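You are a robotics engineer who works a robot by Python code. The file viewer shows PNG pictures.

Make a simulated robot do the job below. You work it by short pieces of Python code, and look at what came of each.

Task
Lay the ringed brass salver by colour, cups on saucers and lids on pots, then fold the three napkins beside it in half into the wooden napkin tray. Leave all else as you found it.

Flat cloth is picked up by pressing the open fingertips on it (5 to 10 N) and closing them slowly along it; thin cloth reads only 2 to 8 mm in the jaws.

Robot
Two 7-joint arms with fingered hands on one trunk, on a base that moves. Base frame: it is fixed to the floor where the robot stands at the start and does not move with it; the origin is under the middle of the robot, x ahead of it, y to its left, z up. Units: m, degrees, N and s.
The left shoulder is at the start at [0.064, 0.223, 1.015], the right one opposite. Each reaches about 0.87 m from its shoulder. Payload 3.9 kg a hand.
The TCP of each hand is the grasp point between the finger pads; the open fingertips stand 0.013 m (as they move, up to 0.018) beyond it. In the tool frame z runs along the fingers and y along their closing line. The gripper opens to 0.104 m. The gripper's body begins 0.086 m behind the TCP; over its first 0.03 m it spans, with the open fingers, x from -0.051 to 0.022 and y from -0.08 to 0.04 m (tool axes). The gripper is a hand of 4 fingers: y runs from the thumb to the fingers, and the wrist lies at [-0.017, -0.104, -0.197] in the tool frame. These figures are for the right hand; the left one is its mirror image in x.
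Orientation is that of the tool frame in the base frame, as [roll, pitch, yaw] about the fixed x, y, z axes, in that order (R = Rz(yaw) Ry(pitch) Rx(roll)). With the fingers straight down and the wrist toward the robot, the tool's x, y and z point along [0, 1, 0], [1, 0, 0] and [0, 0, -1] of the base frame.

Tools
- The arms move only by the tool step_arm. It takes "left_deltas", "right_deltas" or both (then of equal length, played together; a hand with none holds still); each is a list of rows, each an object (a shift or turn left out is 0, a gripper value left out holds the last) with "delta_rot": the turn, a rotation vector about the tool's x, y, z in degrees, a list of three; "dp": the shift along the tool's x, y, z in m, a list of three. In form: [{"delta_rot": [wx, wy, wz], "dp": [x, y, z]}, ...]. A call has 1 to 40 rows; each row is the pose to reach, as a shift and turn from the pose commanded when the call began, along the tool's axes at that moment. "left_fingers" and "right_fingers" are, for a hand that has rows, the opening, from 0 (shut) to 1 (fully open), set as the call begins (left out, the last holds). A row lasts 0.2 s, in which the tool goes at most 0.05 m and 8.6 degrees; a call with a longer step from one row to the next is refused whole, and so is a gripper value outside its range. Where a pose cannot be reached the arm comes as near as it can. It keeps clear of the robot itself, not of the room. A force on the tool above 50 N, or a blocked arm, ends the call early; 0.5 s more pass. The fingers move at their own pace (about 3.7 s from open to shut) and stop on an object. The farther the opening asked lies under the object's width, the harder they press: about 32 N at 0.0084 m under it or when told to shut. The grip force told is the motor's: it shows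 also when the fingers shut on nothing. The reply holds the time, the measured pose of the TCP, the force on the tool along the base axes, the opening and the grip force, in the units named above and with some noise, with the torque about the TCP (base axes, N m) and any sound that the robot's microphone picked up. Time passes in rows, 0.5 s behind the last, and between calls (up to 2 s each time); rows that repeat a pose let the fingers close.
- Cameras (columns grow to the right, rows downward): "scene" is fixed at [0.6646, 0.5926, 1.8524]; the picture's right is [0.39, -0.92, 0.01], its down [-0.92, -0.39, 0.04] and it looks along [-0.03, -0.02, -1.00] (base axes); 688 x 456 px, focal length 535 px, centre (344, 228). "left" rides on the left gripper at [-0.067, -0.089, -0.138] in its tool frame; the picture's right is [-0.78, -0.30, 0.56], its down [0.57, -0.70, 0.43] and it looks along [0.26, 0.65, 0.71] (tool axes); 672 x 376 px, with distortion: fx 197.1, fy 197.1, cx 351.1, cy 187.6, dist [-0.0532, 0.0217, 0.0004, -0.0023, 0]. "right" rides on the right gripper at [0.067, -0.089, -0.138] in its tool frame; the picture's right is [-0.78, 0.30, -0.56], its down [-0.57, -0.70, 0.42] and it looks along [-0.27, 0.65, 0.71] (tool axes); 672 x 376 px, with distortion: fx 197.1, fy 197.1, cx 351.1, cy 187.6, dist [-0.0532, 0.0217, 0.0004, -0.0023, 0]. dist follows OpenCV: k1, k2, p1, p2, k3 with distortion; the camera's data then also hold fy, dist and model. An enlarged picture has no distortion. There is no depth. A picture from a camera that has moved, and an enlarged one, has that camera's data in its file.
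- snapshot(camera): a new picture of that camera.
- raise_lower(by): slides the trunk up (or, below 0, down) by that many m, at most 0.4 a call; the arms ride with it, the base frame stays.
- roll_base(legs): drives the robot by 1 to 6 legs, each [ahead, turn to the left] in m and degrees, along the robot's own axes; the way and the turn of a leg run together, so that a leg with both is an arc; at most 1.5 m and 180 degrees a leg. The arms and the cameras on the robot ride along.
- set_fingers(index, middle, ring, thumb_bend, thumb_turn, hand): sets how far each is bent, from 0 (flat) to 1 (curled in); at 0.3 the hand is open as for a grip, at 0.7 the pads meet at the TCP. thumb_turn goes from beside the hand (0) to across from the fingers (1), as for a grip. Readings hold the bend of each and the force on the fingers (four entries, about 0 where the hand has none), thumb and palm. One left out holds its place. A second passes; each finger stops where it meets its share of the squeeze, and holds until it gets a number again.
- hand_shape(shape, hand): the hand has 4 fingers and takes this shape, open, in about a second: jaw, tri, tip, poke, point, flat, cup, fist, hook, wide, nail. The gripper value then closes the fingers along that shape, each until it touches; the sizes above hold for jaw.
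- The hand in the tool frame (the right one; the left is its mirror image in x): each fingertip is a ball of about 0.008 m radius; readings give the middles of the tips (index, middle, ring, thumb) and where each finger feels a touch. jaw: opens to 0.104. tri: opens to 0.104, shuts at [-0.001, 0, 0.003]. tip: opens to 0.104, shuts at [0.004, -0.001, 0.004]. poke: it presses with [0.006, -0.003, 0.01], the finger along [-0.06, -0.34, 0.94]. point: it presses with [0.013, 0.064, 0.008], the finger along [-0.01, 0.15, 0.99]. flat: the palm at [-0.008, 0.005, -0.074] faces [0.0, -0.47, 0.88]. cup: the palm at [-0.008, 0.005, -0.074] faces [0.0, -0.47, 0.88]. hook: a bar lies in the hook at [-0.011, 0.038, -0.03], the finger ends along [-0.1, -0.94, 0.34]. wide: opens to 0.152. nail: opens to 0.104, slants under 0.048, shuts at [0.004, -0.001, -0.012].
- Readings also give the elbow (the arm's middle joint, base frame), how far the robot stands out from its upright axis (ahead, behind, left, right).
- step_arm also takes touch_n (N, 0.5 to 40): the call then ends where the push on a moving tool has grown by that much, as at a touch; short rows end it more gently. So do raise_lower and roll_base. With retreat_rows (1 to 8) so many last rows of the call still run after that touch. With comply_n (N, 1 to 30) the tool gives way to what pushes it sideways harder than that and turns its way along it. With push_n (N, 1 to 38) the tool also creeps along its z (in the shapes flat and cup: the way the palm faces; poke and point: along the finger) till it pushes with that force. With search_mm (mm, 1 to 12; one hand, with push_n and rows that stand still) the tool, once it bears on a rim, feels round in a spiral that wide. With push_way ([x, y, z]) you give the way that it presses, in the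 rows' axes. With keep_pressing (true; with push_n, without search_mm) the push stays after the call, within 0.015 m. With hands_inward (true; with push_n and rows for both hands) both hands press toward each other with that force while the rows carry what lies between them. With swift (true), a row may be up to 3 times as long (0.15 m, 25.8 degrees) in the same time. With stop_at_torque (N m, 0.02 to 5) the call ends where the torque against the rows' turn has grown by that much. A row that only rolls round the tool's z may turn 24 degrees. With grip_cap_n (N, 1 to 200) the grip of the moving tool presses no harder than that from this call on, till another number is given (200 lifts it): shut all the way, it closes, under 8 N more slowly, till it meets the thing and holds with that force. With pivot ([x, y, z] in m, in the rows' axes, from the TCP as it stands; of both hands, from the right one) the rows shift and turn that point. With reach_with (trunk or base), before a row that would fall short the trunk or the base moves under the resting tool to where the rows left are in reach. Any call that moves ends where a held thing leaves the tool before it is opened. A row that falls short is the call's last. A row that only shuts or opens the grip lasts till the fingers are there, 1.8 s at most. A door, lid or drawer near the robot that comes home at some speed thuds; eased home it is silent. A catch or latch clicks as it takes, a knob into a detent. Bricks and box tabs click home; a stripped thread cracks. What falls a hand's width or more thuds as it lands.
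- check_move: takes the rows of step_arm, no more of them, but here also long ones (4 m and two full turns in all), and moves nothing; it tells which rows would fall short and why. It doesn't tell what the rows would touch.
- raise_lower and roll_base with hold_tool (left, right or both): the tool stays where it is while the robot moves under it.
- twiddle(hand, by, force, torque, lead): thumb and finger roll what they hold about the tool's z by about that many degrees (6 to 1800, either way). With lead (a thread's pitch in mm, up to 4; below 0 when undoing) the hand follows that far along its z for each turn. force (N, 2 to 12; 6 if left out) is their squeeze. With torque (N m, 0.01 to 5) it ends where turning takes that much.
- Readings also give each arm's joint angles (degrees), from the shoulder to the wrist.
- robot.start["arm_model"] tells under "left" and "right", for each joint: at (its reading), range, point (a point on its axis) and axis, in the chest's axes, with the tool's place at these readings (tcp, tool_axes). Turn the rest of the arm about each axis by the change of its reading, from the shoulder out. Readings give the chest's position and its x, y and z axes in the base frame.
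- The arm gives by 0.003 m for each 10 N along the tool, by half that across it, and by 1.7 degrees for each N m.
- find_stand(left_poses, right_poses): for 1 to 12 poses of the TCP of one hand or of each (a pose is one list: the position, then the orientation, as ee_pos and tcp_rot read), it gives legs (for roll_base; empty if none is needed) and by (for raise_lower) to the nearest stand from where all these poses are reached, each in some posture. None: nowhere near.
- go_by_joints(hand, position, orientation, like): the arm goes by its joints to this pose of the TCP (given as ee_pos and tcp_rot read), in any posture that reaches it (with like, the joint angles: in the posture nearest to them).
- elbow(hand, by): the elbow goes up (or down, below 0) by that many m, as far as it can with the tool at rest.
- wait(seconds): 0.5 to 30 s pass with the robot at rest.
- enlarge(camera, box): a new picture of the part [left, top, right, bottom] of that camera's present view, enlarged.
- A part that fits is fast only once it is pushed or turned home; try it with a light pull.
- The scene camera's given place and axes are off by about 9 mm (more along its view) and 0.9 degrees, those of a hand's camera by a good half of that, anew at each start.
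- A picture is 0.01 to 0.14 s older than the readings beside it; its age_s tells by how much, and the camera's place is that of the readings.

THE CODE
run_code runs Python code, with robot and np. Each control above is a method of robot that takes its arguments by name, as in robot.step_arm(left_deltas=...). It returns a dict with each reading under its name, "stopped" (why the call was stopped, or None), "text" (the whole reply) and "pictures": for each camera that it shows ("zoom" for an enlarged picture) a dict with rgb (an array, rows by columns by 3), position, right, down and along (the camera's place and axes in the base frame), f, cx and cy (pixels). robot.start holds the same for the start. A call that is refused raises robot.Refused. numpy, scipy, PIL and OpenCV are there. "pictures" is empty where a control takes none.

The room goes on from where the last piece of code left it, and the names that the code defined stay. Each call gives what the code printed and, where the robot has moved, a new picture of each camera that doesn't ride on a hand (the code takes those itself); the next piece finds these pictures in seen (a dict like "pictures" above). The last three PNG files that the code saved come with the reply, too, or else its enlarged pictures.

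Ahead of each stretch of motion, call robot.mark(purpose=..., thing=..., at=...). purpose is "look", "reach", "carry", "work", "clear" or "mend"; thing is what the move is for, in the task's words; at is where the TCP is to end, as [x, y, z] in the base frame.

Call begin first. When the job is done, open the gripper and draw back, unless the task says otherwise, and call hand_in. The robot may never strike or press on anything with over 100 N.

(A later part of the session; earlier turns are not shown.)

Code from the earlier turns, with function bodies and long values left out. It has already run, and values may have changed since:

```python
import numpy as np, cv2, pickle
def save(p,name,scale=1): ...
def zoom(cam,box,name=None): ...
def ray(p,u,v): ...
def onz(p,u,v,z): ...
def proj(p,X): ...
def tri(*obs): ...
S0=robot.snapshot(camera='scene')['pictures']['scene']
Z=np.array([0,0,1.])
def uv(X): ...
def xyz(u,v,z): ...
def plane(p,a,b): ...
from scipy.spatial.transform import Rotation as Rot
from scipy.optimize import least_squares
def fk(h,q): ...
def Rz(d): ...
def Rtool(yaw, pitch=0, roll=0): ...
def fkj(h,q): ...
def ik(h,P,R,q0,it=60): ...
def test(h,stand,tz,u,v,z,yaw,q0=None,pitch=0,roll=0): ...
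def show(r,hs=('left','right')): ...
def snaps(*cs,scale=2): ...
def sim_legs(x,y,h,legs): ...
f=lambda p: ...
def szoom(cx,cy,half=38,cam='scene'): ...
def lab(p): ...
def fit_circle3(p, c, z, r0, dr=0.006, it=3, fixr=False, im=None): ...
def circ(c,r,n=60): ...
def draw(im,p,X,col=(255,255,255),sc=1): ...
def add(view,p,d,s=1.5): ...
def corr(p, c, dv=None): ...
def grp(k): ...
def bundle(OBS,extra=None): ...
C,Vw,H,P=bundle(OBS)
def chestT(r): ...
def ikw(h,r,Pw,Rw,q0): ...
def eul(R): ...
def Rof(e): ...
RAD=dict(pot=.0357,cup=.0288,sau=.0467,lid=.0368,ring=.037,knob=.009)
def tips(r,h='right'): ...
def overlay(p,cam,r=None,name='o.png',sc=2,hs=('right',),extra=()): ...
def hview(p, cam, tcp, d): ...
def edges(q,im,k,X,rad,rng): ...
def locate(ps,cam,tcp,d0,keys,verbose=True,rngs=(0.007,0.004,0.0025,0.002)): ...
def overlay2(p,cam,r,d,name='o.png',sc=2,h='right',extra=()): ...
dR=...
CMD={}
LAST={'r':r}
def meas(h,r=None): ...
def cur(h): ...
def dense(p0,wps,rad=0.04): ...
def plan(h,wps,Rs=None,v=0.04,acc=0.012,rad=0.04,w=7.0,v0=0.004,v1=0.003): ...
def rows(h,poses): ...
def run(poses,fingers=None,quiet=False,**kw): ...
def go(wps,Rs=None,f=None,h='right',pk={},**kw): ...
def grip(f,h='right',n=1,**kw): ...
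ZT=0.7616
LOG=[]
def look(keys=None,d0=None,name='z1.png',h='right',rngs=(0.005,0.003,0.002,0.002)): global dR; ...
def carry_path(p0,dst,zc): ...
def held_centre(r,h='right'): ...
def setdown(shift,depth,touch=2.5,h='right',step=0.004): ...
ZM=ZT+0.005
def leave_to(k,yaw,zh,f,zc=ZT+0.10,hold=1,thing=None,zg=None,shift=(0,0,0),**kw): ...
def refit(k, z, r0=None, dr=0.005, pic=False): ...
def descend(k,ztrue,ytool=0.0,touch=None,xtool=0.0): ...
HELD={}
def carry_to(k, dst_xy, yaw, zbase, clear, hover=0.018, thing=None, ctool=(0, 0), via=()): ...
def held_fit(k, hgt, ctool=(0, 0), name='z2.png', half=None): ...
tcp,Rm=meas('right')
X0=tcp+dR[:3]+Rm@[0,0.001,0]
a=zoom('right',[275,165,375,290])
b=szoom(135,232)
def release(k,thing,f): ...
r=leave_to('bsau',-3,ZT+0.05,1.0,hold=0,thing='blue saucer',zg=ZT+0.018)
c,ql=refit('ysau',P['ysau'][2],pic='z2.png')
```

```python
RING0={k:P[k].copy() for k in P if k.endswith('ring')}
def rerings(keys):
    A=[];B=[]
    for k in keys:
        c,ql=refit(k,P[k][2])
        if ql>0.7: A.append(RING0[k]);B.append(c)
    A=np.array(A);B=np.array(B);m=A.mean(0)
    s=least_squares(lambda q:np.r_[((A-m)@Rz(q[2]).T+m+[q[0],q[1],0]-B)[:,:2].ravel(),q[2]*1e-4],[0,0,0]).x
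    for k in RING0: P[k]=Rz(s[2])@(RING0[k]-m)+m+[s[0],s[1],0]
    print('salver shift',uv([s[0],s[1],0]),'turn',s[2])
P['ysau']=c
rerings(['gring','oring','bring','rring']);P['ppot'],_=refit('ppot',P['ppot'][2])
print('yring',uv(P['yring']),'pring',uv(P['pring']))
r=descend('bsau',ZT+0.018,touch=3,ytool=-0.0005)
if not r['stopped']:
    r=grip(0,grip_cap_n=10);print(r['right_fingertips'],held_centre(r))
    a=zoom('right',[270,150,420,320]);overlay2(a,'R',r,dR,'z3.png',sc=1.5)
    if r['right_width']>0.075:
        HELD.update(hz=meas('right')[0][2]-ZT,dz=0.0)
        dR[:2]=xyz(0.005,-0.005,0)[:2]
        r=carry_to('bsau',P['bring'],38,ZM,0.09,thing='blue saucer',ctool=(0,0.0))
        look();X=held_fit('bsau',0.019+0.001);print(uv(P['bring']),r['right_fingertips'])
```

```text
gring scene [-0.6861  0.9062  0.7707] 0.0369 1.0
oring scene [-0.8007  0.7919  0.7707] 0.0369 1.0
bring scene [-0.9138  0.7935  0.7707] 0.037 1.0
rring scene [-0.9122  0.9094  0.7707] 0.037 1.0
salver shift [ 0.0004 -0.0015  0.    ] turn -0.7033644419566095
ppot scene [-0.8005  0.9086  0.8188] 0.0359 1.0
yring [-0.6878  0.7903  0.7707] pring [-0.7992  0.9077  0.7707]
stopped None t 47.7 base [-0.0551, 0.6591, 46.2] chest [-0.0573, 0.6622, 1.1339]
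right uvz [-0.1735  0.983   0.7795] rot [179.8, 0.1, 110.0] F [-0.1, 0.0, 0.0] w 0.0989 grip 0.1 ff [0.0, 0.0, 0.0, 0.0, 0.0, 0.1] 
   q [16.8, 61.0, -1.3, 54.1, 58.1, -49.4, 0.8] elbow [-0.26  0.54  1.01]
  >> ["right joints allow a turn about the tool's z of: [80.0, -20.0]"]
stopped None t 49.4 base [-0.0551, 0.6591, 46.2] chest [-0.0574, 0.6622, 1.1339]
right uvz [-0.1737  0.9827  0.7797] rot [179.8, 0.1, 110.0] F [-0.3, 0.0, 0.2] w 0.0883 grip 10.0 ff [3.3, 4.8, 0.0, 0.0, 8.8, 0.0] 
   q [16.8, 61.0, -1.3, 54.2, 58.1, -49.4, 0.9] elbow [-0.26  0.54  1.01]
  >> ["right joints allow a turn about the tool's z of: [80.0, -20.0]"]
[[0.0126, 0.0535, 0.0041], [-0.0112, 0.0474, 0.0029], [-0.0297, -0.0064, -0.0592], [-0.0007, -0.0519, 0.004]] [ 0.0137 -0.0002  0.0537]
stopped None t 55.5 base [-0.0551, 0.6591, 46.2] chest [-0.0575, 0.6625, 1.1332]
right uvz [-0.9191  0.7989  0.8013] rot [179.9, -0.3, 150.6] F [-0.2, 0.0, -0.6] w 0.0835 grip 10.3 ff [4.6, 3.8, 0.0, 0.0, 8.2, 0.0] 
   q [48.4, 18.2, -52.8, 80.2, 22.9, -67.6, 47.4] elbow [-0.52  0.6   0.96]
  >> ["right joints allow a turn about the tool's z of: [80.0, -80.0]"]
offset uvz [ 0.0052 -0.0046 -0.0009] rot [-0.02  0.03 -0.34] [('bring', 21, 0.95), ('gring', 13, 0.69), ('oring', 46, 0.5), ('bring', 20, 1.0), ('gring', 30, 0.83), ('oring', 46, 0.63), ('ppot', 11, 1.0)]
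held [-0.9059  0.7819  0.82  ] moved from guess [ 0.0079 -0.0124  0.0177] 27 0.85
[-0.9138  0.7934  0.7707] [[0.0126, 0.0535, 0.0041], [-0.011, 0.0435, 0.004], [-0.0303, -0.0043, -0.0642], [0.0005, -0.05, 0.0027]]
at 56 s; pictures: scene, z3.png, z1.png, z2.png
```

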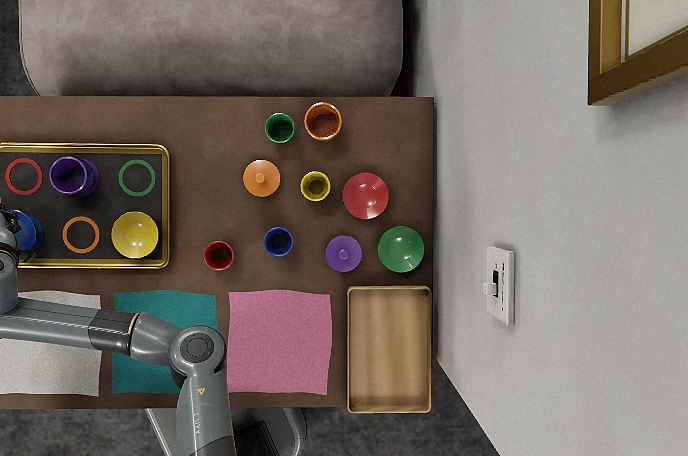

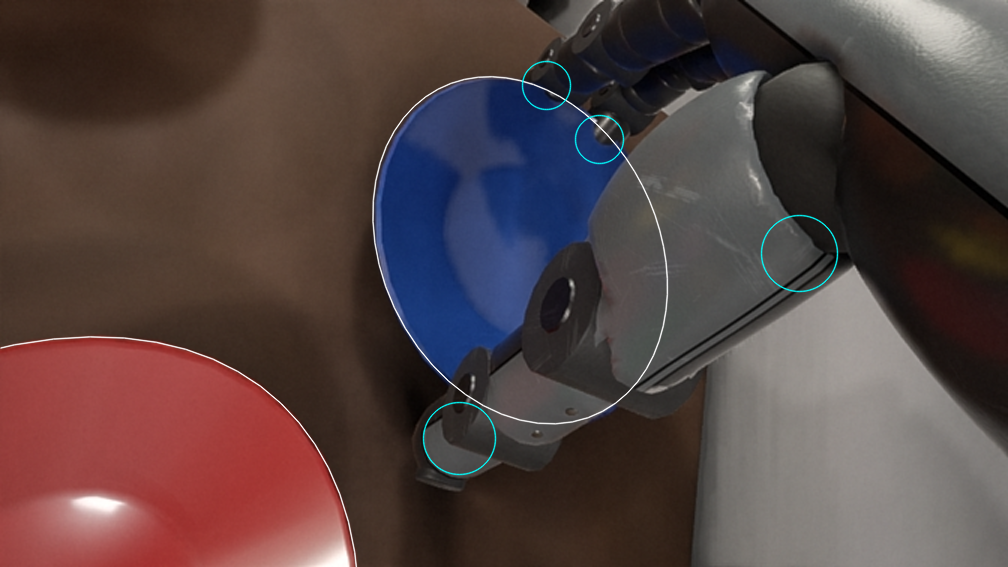

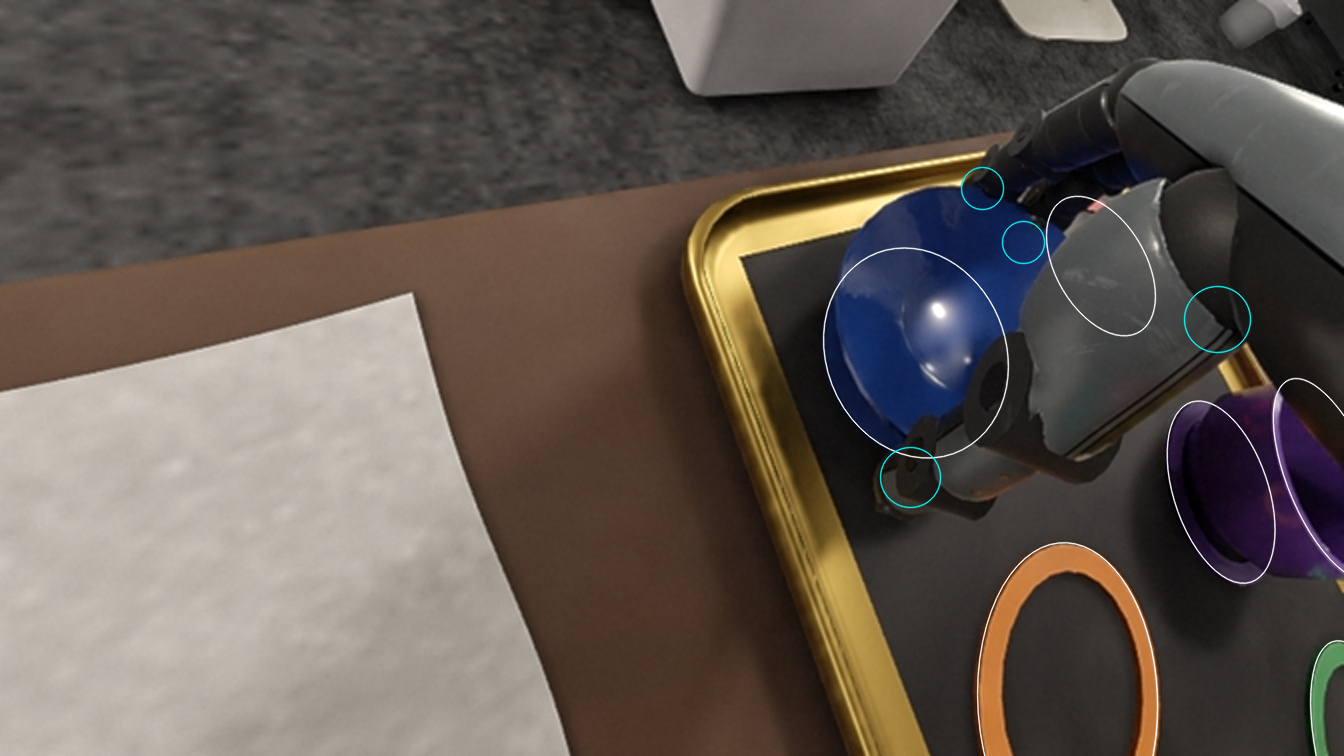

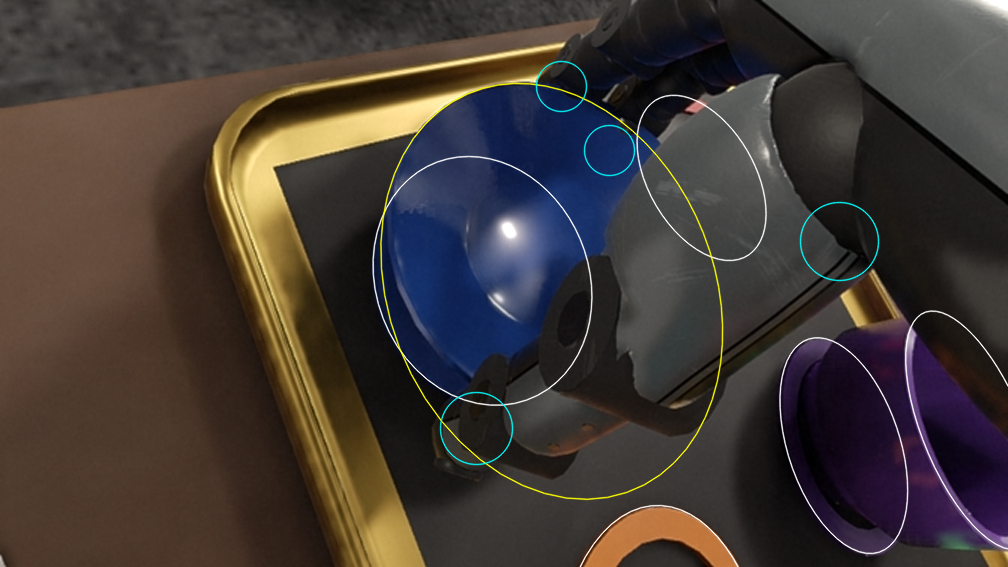

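```python
tcp,Rm=meas('right');X0=tcp+dR[:3];X0[2]=tcp[2]-HELD['hz']+0.020+dR[2]
a=zoom('right',[275,165,375,290]);overlay2(a,'R',r,dR,'z1.png',extra=[circ(X0,RAD['sau'])],sc=2)
b=szoom(30,232);overlay(b,'S',None,'z2.png',extra=[circ(X0,RAD['sau'])]);print(uv(X0))
l=snaps('left')
```

```text
[-0.9139  0.7943  0.8023]
at 56 s; pictures: z1.png, z2.png, left.png
```

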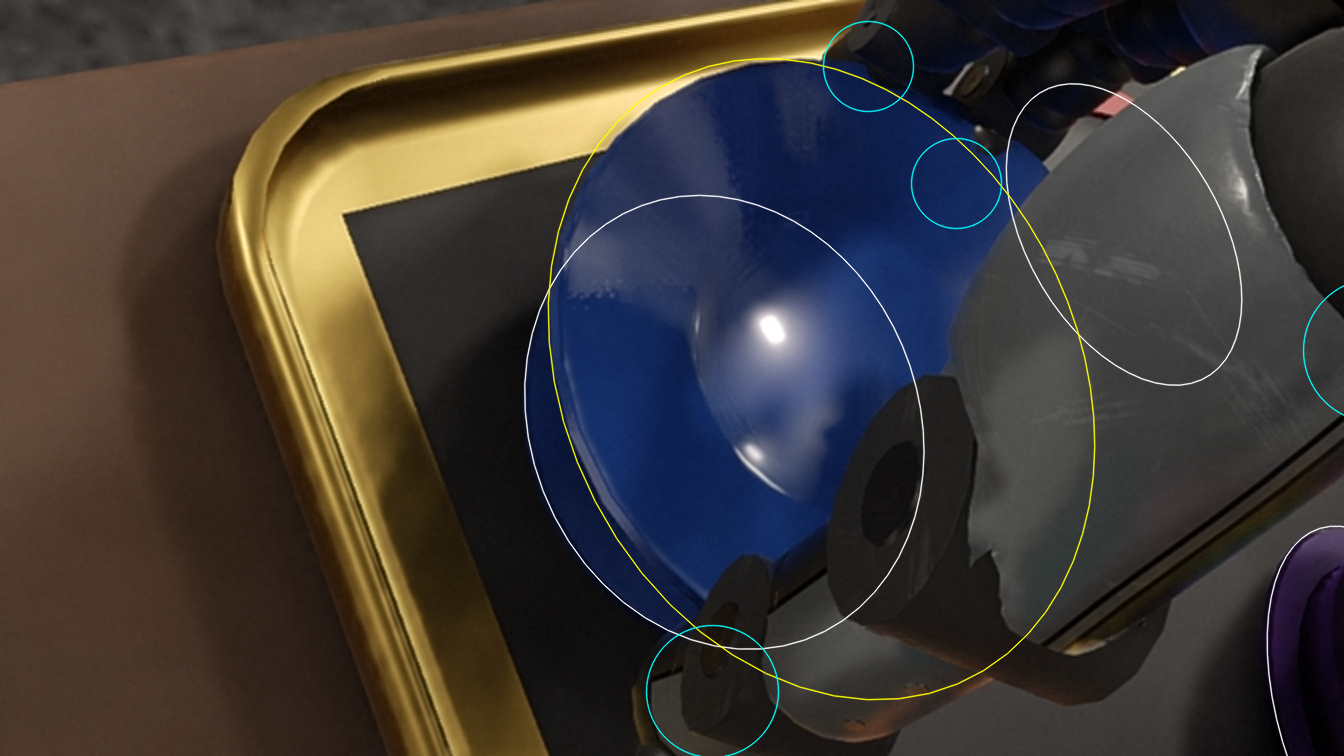

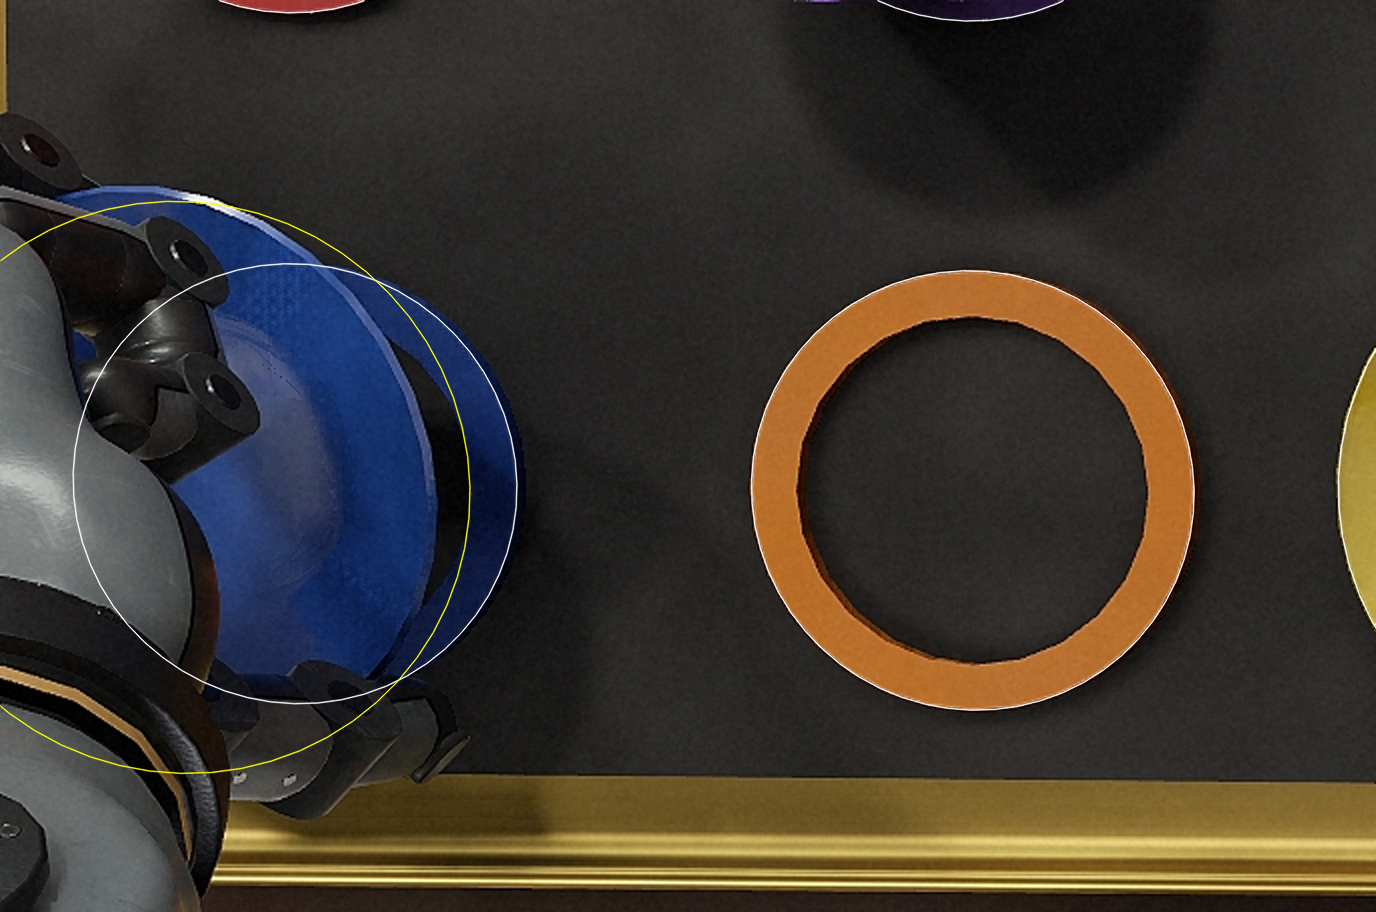

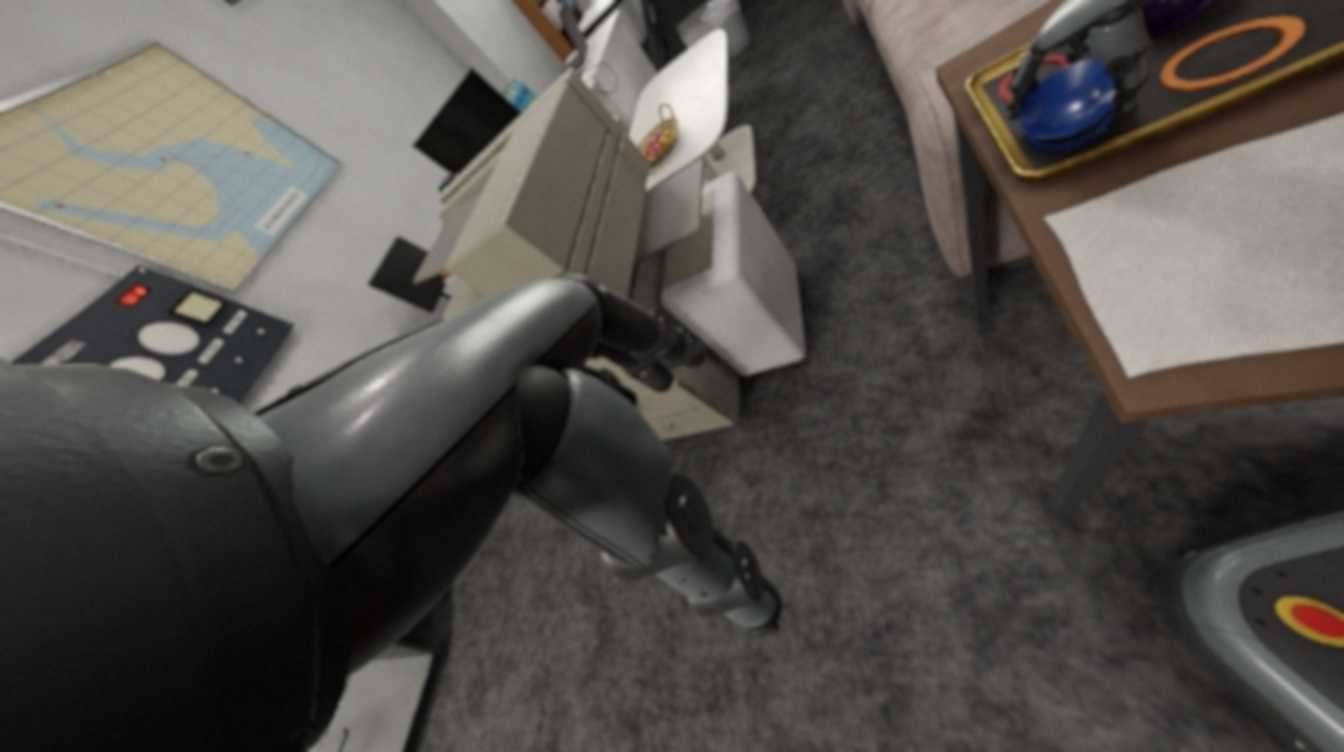

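```python
def pose_fit(obs,X0,rad):
    def f(x):
        n=np.array([x[3],x[4],1.]);n/=np.linalg.norm(n);c=X0+x[:3];res=[]
        for q,pts in obs:
            for u_,v_ in pts:
                o,d=ray(q,u_,v_);Y=o+d*((c-o)@n)/(d@n);res.append(np.linalg.norm(Y-c)-rad)
        return np.r_[np.array(res)/0.0005,x[:3]/0.01]
    s=least_squares(f,np.zeros(5),x_scale=0.01);n=np.r_[s.x[3:],1];n/=np.linalg.norm(n)
    print('centre',uv(X0+s.x[:3]),'normal',uv(n),'tilt',np.degrees(np.arccos(n[2])),'res',s.fun.round(1));return X0+s.x[:3],n
qa=hview(a,'R',tcp,dR);qb=corr(b,C['S'])
pa=np.array([(1040,166),(940,100),(800,61),(740,64),(660,100),(600,160),(568,230),(560,330),(578,440),(625,535),(690,605)])/2
pb=np.array([(70,191),(140,186),(220,204),(310,256),(380,332),(425,430),(437,510),(424,598),(378,672)])/2
cS,nS=pose_fit([(qa,pa),(qb,pb)],X0,RAD['sau']);print('normal in tool',Rm.T@nS,'centre in tool',Rm.T@(cS-tcp-dR[:3]))
```

```text
centre [-0.9143  0.7971  0.8046] normal [-0.1355 -0.1451  0.9801] tilt 11.449497756171773 res [ 0.4 -1.9  0.1  1.3  0.5  0.1 -0.6 -1.8 -0.3  1.   1.4  1.4  0.5 -0.4 -0.7 -0.4 -0.2  0.3  0.6 -0.7  0.2  0.2  0.2]
normal in tool [ 0.201  -0.0306 -0.9791] centre in tool [-0.0013  0.0025 -0.0042]
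at 56 s; pictures: none, as the robot has not moved
```

```python
def level_down(cS,nS,dst,frac=0.9,touch=3,over=0.003):
    # dst: where the rim centre is to end
    p0,R0_=cur('right');pm,_=meas('right');ct=cS-dR[:3]-pm
    ax=np.cross(nS,Z);ang=np.arcsin(np.linalg.norm(ax))*frac;ax=ax/max(1e-9,np.linalg.norm(ax))
    depth=cS[2]-dst[2]+over;n=int(np.ceil(depth/0.004));ps=[]
    for i in range(1,n+1):
        a_=min(1,i/n/0.55);Ra=Rot.from_rotvec(ax*ang*a_).as_matrix()
        ps.append((p0+ct-Ra@ct+np.r_[(dst-cS)[:2]*a_,-depth*i/n],Ra@R0_))
    return run({'right':ps},touch_n=touch)
r=level_down(cS,nS,np.r_[P['bring'][:2],ZM+0.019])
print(r['right_fingertips'])
b=szoom(30,232);overlay(b,'S',None,'z2.png',extra=[circ(np.r_[P['bring'][:2],ZM+0.019],RAD['sau'])],sc=1.5)
a=zoom('right',[275,165,375,290]);overlay2(a,'R',r,dR,'z1.png',extra=[circ(np.r_[P['bring'][:2],ZM+0.019],RAD['sau'])],sc=1.5)
```

```text
stopped stopped in row 6 (right hand): the force on the tool changed by as much as was asked; the commanded pose now lies on the row's line, as far along as the tool got t 57.3 base [-0.0551, 0.6591, 46.2] chest [-0.0578, 0.6619, 1.1332]
right uvz [-0.9195  0.7952  0.7883] rot [-179.1, -10.1, 150.7] F [0.0, -0.3, 1.2] w 0.0835 grip 9.8 ff [4.3, 5.3, 0.0, 0.0, 7.7, 0.0] 
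   q [44.8, 19.0, -48.6, 80.4, 29.0, -61.8, 45.3] elbow [-0.51  0.59  0.95]
  >> ["right joints allow a turn about the tool's z of: [90.0, -80.0]", "stopped in row 6 (right hand): the force on the tool changed by as much as was asked; the commanded pose now lies on the row's line, as far along as the tool got"]
[[0.0126, 0.0535, 0.0041], [-0.011, 0.0435, 0.004], [-0.0303, -0.0043, -0.0642], [-0.0015, -0.0496, 0.0032]]
at 57 s; pictures: scene, z2.png, z1.png
```

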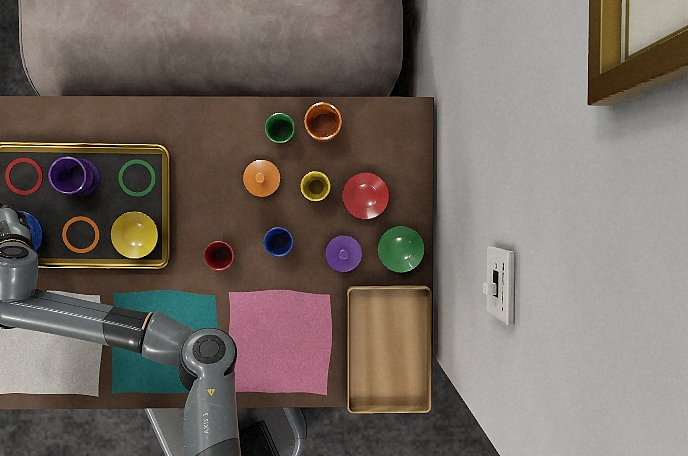

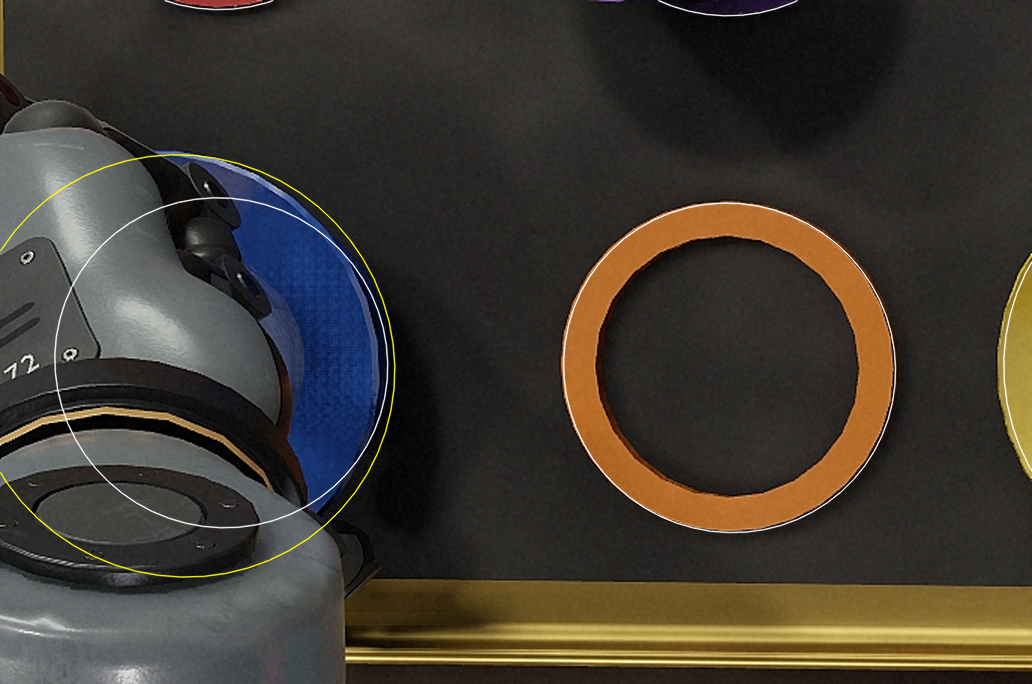

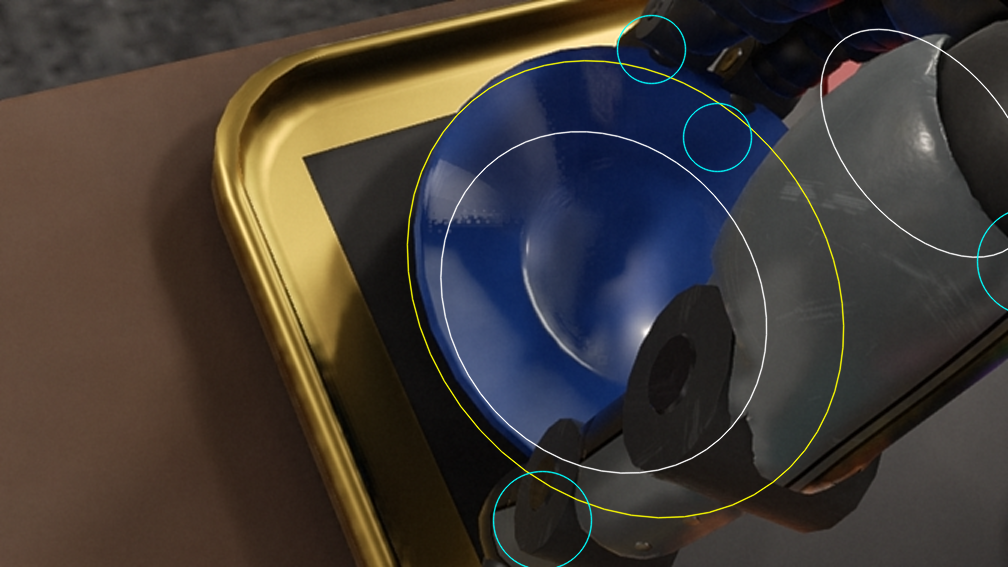

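```python
print(r['text'])
tcp,Rm=meas('right')
qa=hview(a,'R',tcp,dR);qb=corr(b,C['S'])
pa=np.array([(786,126),(720,76),(600,46),(540,54),(470,98),(430,165),(415,240),(430,325),(470,395),(525,450)])/1.5
pb=np.array([(165,150),(220,160),(280,190),(335,244),(368,300),(378,360),(374,420),(355,470),(322,508)])/1.5
cS,nS=pose_fit([(qa,pa),(qb,pb)],np.r_[P['bring'][:2],ZM+0.022],RAD['sau']);print(uv(P['bring']))
l=zoom('left',[480,10,590,90],'z1.png')
```

```text
clock: 57.3
left_ee_pos: [-0.1648, 1.2567, 1.0783]
left_tcp_rot: [-179.5, -0.3, 135.8]
left_force: [0.1, -0.1, 0.2]
left_ft_torque: [-0.03, 0.02, 0.02]
left_width: 0.1037
left_finger_force: 0.0
left_shape: jaw
left_bend: [0.3, 0.3, 0.3, 0.3, 0.98]
left_finger forces: [0.0, 0.0, 0.0, 0.1, 0.1, 0.1]
left_fingertips: [[-0.0112, 0.0587, 0.0029], [0.011, 0.06, 0.0043], [0.0347, 0.0595, -0.0003], [-0.0004, -0.0595, 0.0009]]
left_joint angles: [-18.5, 59.3, 60.7, 131.8, 82.2, -102.5, 11.1]
left_elbow: [-0.3951, 1.008, 1.0141]
right_ee_pos: [0.3727, 1.1571, 0.7883]
right_tcp_rot: [-179.1, -10.1, 150.7]
right_force: [0.0, -0.3, 1.2]
right_ft_torque: [0.06, -0.08, -0.03]
right_width: 0.0835
right_finger_force: 9.8
right_shape: tri
right_bend: [0.34, 0.42, 1.0, 0.38, 0.99]
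right_finger forces: [4.3, 5.3, 0.0, 0.0, 7.7, 0.0]
right_fingertips: [[0.0126, 0.0535, 0.0041], [-0.011, 0.0435, 0.004], [-0.0303, -0.0043, -0.0642], [-0.0015, -0.0496, 0.0032]]
right_touch: [[0.0103, 0.047, -0.0047], [-0.0122, 0.0458, 0.0], -, [-0.0023, -0.0441, -0.0025]]
right_joint angles: [44.8, 19.0, -48.6, 80.4, 29.0, -61.8, 45.3]
right_elbow: [0.3439, 0.6962, 0.952]
right joints allow a turn about the tool's z of: [90.0, -80.0]
trunk travel left (down, up): [-0.586, 0.354]
robot x, y, heading: [-0.0551, 0.6591, 46.2]
stands out: [0.73, 0.24, 0.55, 0.34]
chest position: [-0.0578, 0.6619, 1.1332]
chest axes: [[0.6944, 0.7196, 0.0003], [-0.7196, 0.6944, -0.0001], [-0.0003, -0.0002, 1.0]]
stopped in row 6 (right hand): the force on the tool changed by as much as was asked; the commanded pose now lies on the row's line, as far along as the tool got
centre [-0.9145  0.7947  0.7902] normal [-0.0131 -0.0551  0.9984] tilt 3.2474885453188427 res [ 0.1 -0.1 -0.6  0.5  0.1 -0.7  0.1  0.4 -0.1 -0.4 -0.2 -0.2 -0.4 -0.5  0.9 -0.1  0.4  0.5 -1.3  0.1  0.1  0.2]
[-0.9138  0.7934  0.7707]
at 57 s; pictures: z1.png
```

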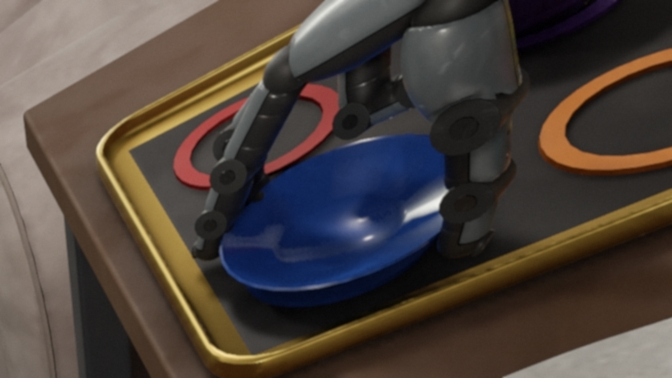

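```python
def leave_to(k,yaw,zh,f,zc=ZT+0.10,thing=None,zg=None,shift=(0,0,0),**kw):
    p0,R0_=cur('right');g=P[k].copy();g[2]=zh;g=g-np.r_[dR[:2],-0.0015]+np.array(shift)
    robot.mark(purpose='reach',thing=thing or k,at=[g[0],g[1],zg or zh])
    ps=plan('right',[np.r_[p0[:2],zc],np.r_[g[:2],zc],g],[R0_,Rtool(yaw),Rtool(yaw)],v=0.045)
    return run({'right':ps},{'right':f},**kw)
r=release('bsau','blue saucer',0.95);print(r['right_fingertips'],r['right_force'],r['right_finger forces'])
P['bsau']=np.r_[P['bring'][:2],ZM+0.019]
dR[:2]=xyz(0.003,-0.008,0)[:2]
r=leave_to('gsau',-25,ZT+0.06,1.0,thing='green saucer',zg=ZT+0.021)
P['bsau'],ql=refit('bsau',P['bsau'][2],pic='z2.png');rerings(['gring','oring','rring']);print(uv(P['bring']))
HIDE={'yring','pring','bring'};look();print(r['right_fingertips'])
```

```text
>> ["right joints allow a turn about the tool's z of: [90.0, -80.0]"]
[[0.0116, 0.0575, 0.0035], [-0.0111, 0.0626, 0.0026], [-0.0302, -0.0073, -0.0537], [-0.0003, -0.057, 0.0015]] [0.1, 0.4, 1.1] [0.0, 0.9, 0.0, 0.0, 0.0, 0.0]
stopped None t 64.0 base [-0.0551, 0.6591, 46.2] chest [-0.0572, 0.6622, 1.1329]
right uvz [-0.1571  0.7698  0.8275] rot [-179.4, 0.6, 88.2] F [-0.1, -0.1, 0.0] w 0.0986 grip 0.0 ff [0.0, 0.1, 0.1, 0.1, 0.0, 0.1] 
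   q [-34.9, 47.7, 32.9, 112.7, 35.7, -67.0, 38.7] elbow [-0.21  0.32  0.98]
  >> ["right joints allow a turn about the tool's z of: [130.0, -200.0]"]
bsau scene [-0.9133  0.7945  0.7856] 0.0468 0.74
gring scene [-0.6867  0.9062  0.7707] 0.0369 1.0
oring scene [-0.8024  0.7929  0.7707] 0.037 1.0
rring scene [-0.9128  0.9114  0.7707] 0.037 1.0
salver shift [-0.0004 -0.0008  0.    ] turn -1.2102467098407
[-0.9155  0.7955  0.7707]
offset uvz [ 0.0008 -0.0074  0.0007] rot [-1.24  0.05 -0.1 ] [('gsau', 48, 0.92), ('plid', 72, 0.88), ('rsau', 50, 0.72), ('gsau', 49, 0.9), ('plid', 32, 0.94)]
[[0.0121, 0.0551, 0.0048], [-0.0101, 0.0585, 0.004], [-0.0302, -0.0073, -0.0537], [0.0, -0.0605, 0.0013]]
at 64 s; pictures: scene, z2.png, z1.png
```

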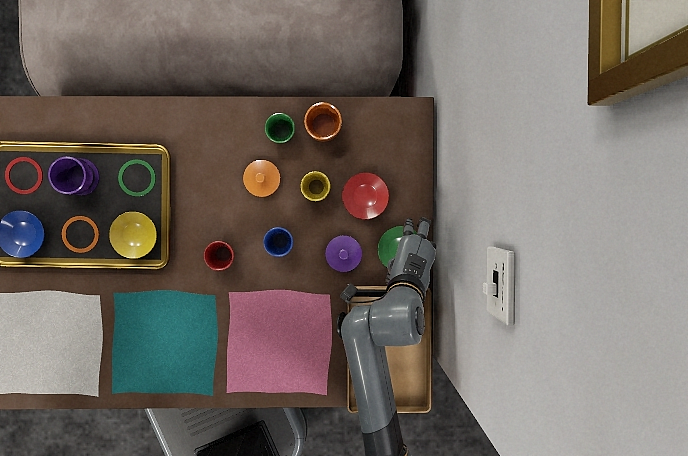

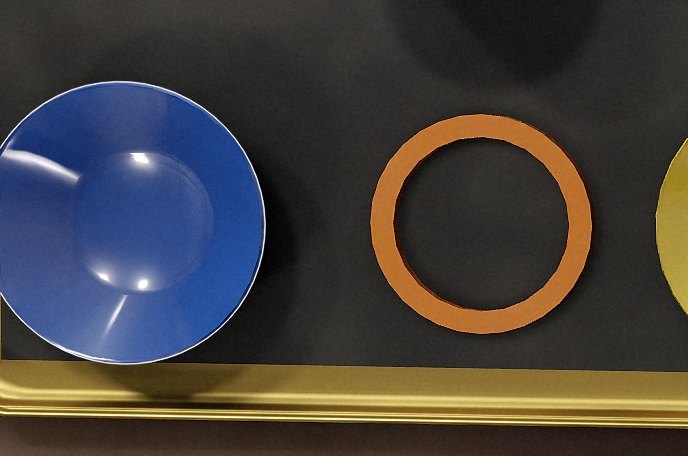

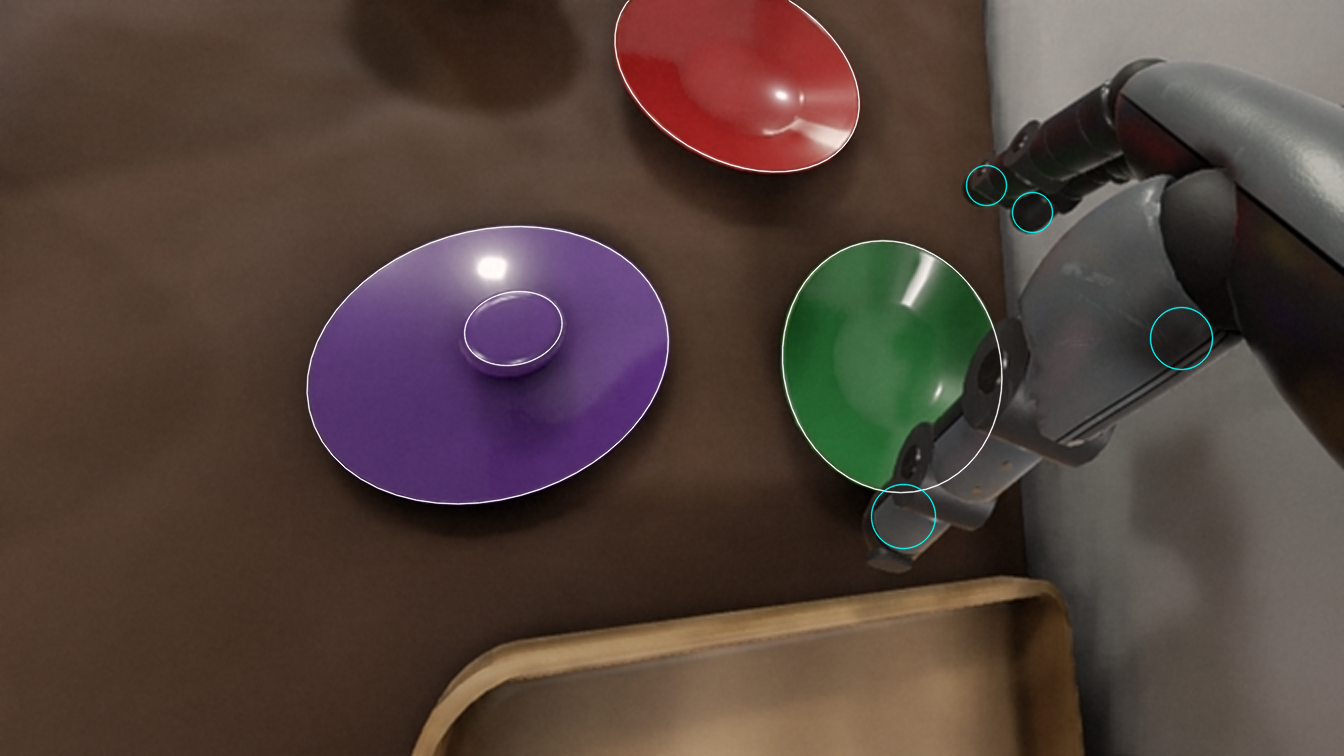

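```python
s=robot.snapshot(camera='right');print([k for k in s.keys()][:40])
g=P['gsau'].copy();g[2]=ZT+0.06;g=g-np.r_[xyz(0.003,-0.008,0)[:2],-0.0015];print('commanded',uv(g))
if 'right_ee_pos' in s: show(s,['right']);print(s['right_fingertips'])
pc=s['pictures']['right'];Rc=np.stack([pc['right'],pc['down'],pc['along']],1)
Rm3=LOG[0][1];p3=LOG[0][3][0];Rc3=np.stack([p3['right'],p3['down'],p3['along']],1);MR=Rm3.T@Rc3;Mp=Rm3.T@(p3['position']-LOG[0][0]);print(Mp)
Rn=Rc@MR.T;print('pose from camera data',uv(pc['position']-Rn@Mp),eul(Rn))
q=hview(LOG[-1][3][0],'R',LOG[-1][0],dR)
for px in [(620,624),(800,598),(1000,576)]:
    print('tray far rim',[uv(onz(q,px[0]/2,px[1]/2,z)).round(4) for z in (0.785,0.79)])
qs=corr(S0,C['S']);print([uv(onz(qs,390,285.5,z)) for z in (0.785,0.79)])
```

```text
['stopped', 'text', 'taken', 'pictures']
commanded [-0.158   0.7686  0.8231]
[ 0.0679 -0.0887 -0.1376]
pose from camera data [-0.1578  0.7693  0.8274] [-179.43554069971026, 0.6435864654758618, 88.22682774159159]
tray far rim [array([-0.2337,  0.688 ,  0.785 ]), array([-0.2344,  0.6886,  0.79  ])]
tray far rim [array([-0.1903,  0.6884,  0.785 ]), array([-0.1922,  0.689 ,  0.79  ])]
tray far rim [array([-0.1195,  0.6871,  0.785 ]), array([-0.1234,  0.6878,  0.79  ])]
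[array([-0.1778,  0.6882,  0.785 ]), array([-0.1783,  0.6889,  0.79  ])]
at 64 s; pictures: none, as the robot has not moved
```

```python
print(r['text'][-700:])
for dz in (0.0,0.02,0.045,0.6):
    ck=robot.check_move(right_deltas=[dict(dp=[0,0,dz])]);print(dz,{k:v for k,v in ck.items() if k!='pictures'})
```

```text
ight_width: 0.0986
right_finger_force: 0.0
right_shape: tri
right_bend: [0.33, 0.3, 0.95, 0.18, 0.98]
right_finger forces: [0.0, 0.1, 0.1, 0.1, 0.0, 0.1]
right_fingertips: [[0.0121, 0.0551, 0.0048], [-0.0101, 0.0585, 0.004], [-0.0302, -0.0073, -0.0537], [0.0, -0.0605, 0.0013]]
right_joint angles: [-34.9, 47.7, 32.9, 112.7, 35.7, -67.0, 38.7]
right_elbow: [0.2171, 0.3159, 0.9811]
right joints allow a turn about the tool's z of: [130.0, -200.0]
trunk travel left (down, up): [-0.586, 0.354]
robot x, y, heading: [-0.0551, 0.6591, 46.2]
stands out: [0.43, 0.24, 0.55, 0.73]
chest position: [-0.0572, 0.6622, 1.1329]
chest axes: [[0.6944, 0.7196, -0.0001], [-0.7196, 0.6944, 0.0], [0.0001, 0.0, 1.0]]
0.0 {'stopped': None, 'text': 'every row is in reach\nright fingertips at the last pose, as now bent (base frame): [[0.702, 0.456, 0.823], [0.705, 0.433, 0.824], [0.639, 0.417, 0.882], [0.586, 0.448, 0.827]]', 'every row is in reach': '', 'right fingertips at the last pose, as now bent (base frame)': [[0.702, 0.456, 0.823], [0.705, 0.433, 0.824], [0.639, 0.417, 0.882], [0.586, 0.448, 0.827]]}
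0.02 {'stopped': None, 'text': 'every row is in reach\nright fingertips at the last pose, as now bent (base frame): [[0.702, 0.456, 0.803], [0.705, 0.433, 0.804], [0.639, 0.417, 0.862], [0.586, 0.448, 0.807]]', 'every row is in reach': '', 'right fingertips at the last pose, as now bent (base frame)': [[0.702, 0.456, 0.803], [0.705, 0.433, 0.804], [0.639, 0.417, 0.862], [0.586, 0.448, 0.807]]}
0.045 {'stopped': None, 'text': 'every row is in reach\nright fingertips at the last pose, as now bent (base frame): [[0.702, 0.456, 0.778], [0.705, 0.433, 0.779], [0.639, 0.416, 0.837], [0.586, 0.448, 0.782]]', 'every row is in reach': '', 'right fingertips at the last pose, as now bent (base frame)': [[0.702, 0.456, 0.778], [0.705, 0.433, 0.779], [0.639, 0.416, 0.837], [0.586, 0.448, 0.782]]}
0.6 {'stopped': None, 'text': 'right hand would fall short: row 1 (row 1: the arm is stretched; short by 0.215 m and 0.0 degrees; the last pose is in reach with the trunk moved by -0.3 m; with reach_with the robot looks for a place from which the rows are in reach)\nright fingertips at the last pose, as now bent (base frame): [[0.698, 0.45, 0.223], [0.701, 0.427, 0.224], [0.635, 0.411, 0.282], [0.582, 0.442, 0.227]]', 'right hand would fall short': 'row 1 (row 1: the arm is stretched; short by 0.215 m and 0.0 degrees; the last pose is in reach with the trunk moved by -0.3 m; with reach_with the robot looks for a place from which the rows are in reach)', 'right fingertips at the last pose, as now bent (base frame)': [[0.698, 0.45, 0.223], [0.701, 0.427, 0.224], [0.635, 0.411, 0.282], [0.582, 0.442, 0.227]]}
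at 64 s; pictures: scene
```

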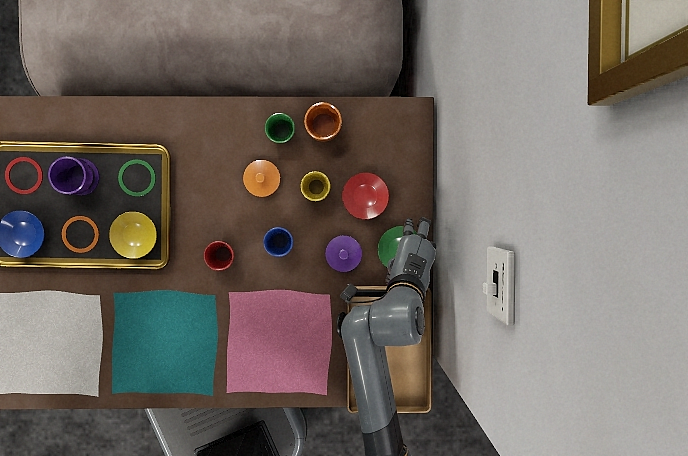

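```python
def sync(h='right'):
    key=h+' fingertips at the last pose, as now bent (base frame)'
    T=lambda dp:np.array(robot.check_move(**{h+'_deltas':[dict(dp=dp)]})[key])
    t0=T([0,0,0]);ex=(T([2,0,0])-t0).mean(0)/2;ey=(T([0,2,0])-t0).mean(0)/2
    u_,_,vt=np.linalg.svd(np.stack([ex,ey,np.cross(ex,ey)],1));R=u_@vt
    tt=np.array(LAST['r'][h+'_fingertips']);ps=t0-tt@R.T;p=np.median(ps,0)
    pm,Rm=meas(h)
    if np.linalg.norm(p-pm)>0.012: print('sync far',uv(p),uv(pm))
    CMD[h]=(p,R);return p,R
def cur(h): return CMD[h] if h in CMD else sync(h)
CMD.pop('right',None)
p_,R_=cur('right');print(uv(p_),eul(R_))
def descend(k,ztrue,ytool=0.0,touch=None,xtool=0.0,R1=None):
    p0,R0_=cur('right');R1=R0_ if R1 is None else R1;g=P[k].copy();g[2]=ztrue;g=g-dR[:3]-R1@[xtool,ytool,0]
    mid=np.r_[g[:2],p0[2]-0.35*(p0[2]-g[2])]
    kw={} if touch is None else dict(touch_n=touch)
    return run({'right':plan('right',[mid,g],[R1,R1],rad=0.008,v=0.015 if touch is None else 0.005,acc=0.006)},**kw)
r=descend('gsau',ZT+0.0215,touch=3,ytool=-0.0015,R1=Rtool(-25))
if not r['stopped']:
    r=grip(0,grip_cap_n=8);print(r['right_fingertips'],r.get('right_touch'))
    a=zoom('right',[270,150,420,320]);overlay2(a,'R',r,dR,'z3.png',sc=1.5)
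    if r['right_width']>0.075:
        HELD.update(hz=meas('right')[0][2]-ZT,dz=0.0)
        dR[:2]=xyz(0.005,-0.006,0)[:2]
        r=carry_to('gsau',P['gring'],50,ZM,0.085,thing='green saucer',ctool=(0,0.001))
        look(name=None);print(uv(P['gring']),r['right_fingertips'],r.get('right_touch'))
        tcp,Rm=meas('right');X0=tcp+dR[:3];X0[2]=tcp[2]-HELD['hz']+0.019+dR[2]
        a=zoom('right',[275,165,375,290]);overlay2(a,'R',r,dR,'z1.png',extra=[circ(X0,RAD['sau'])],sc=2)
        b=szoom(135,177);overlay(b,'S',None,'z2.png',extra=[circ(X0,RAD['sau'])]);print(uv(X0))
```

```text
Traceback (most recent call last):
  File "code40", line 13, in <module>
    p_,R_=cur('right');print(uv(p_),eul(R_))
          ~~~^^^^^^^^^
  File "code40", line 11, in cur
    def cur(h): return CMD[h] if h in CMD else sync(h)
                                               ~~~~^^^
  File "code40", line 5, in sync
    t0=T([0,0,0]);ex=(T([2,0,0])-t0).mean(0)/2;ey=(T([0,2,0])-t0).mean(0)/2
                      ~^^^^^^^^^
  File "code40", line 4, in <lambda>
    T=lambda dp:np.array(robot.check_move(**{h+'_deltas':[dict(dp=dp)]})[key])
                         ~~~~~~~~~~~~~~~~^^^^^^^^^^^^^^^^^^^^^^^^^^^^^^^
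Refused: 2 is not a number from -1.5 to 1.5
at 64 s; pictures: scene
```

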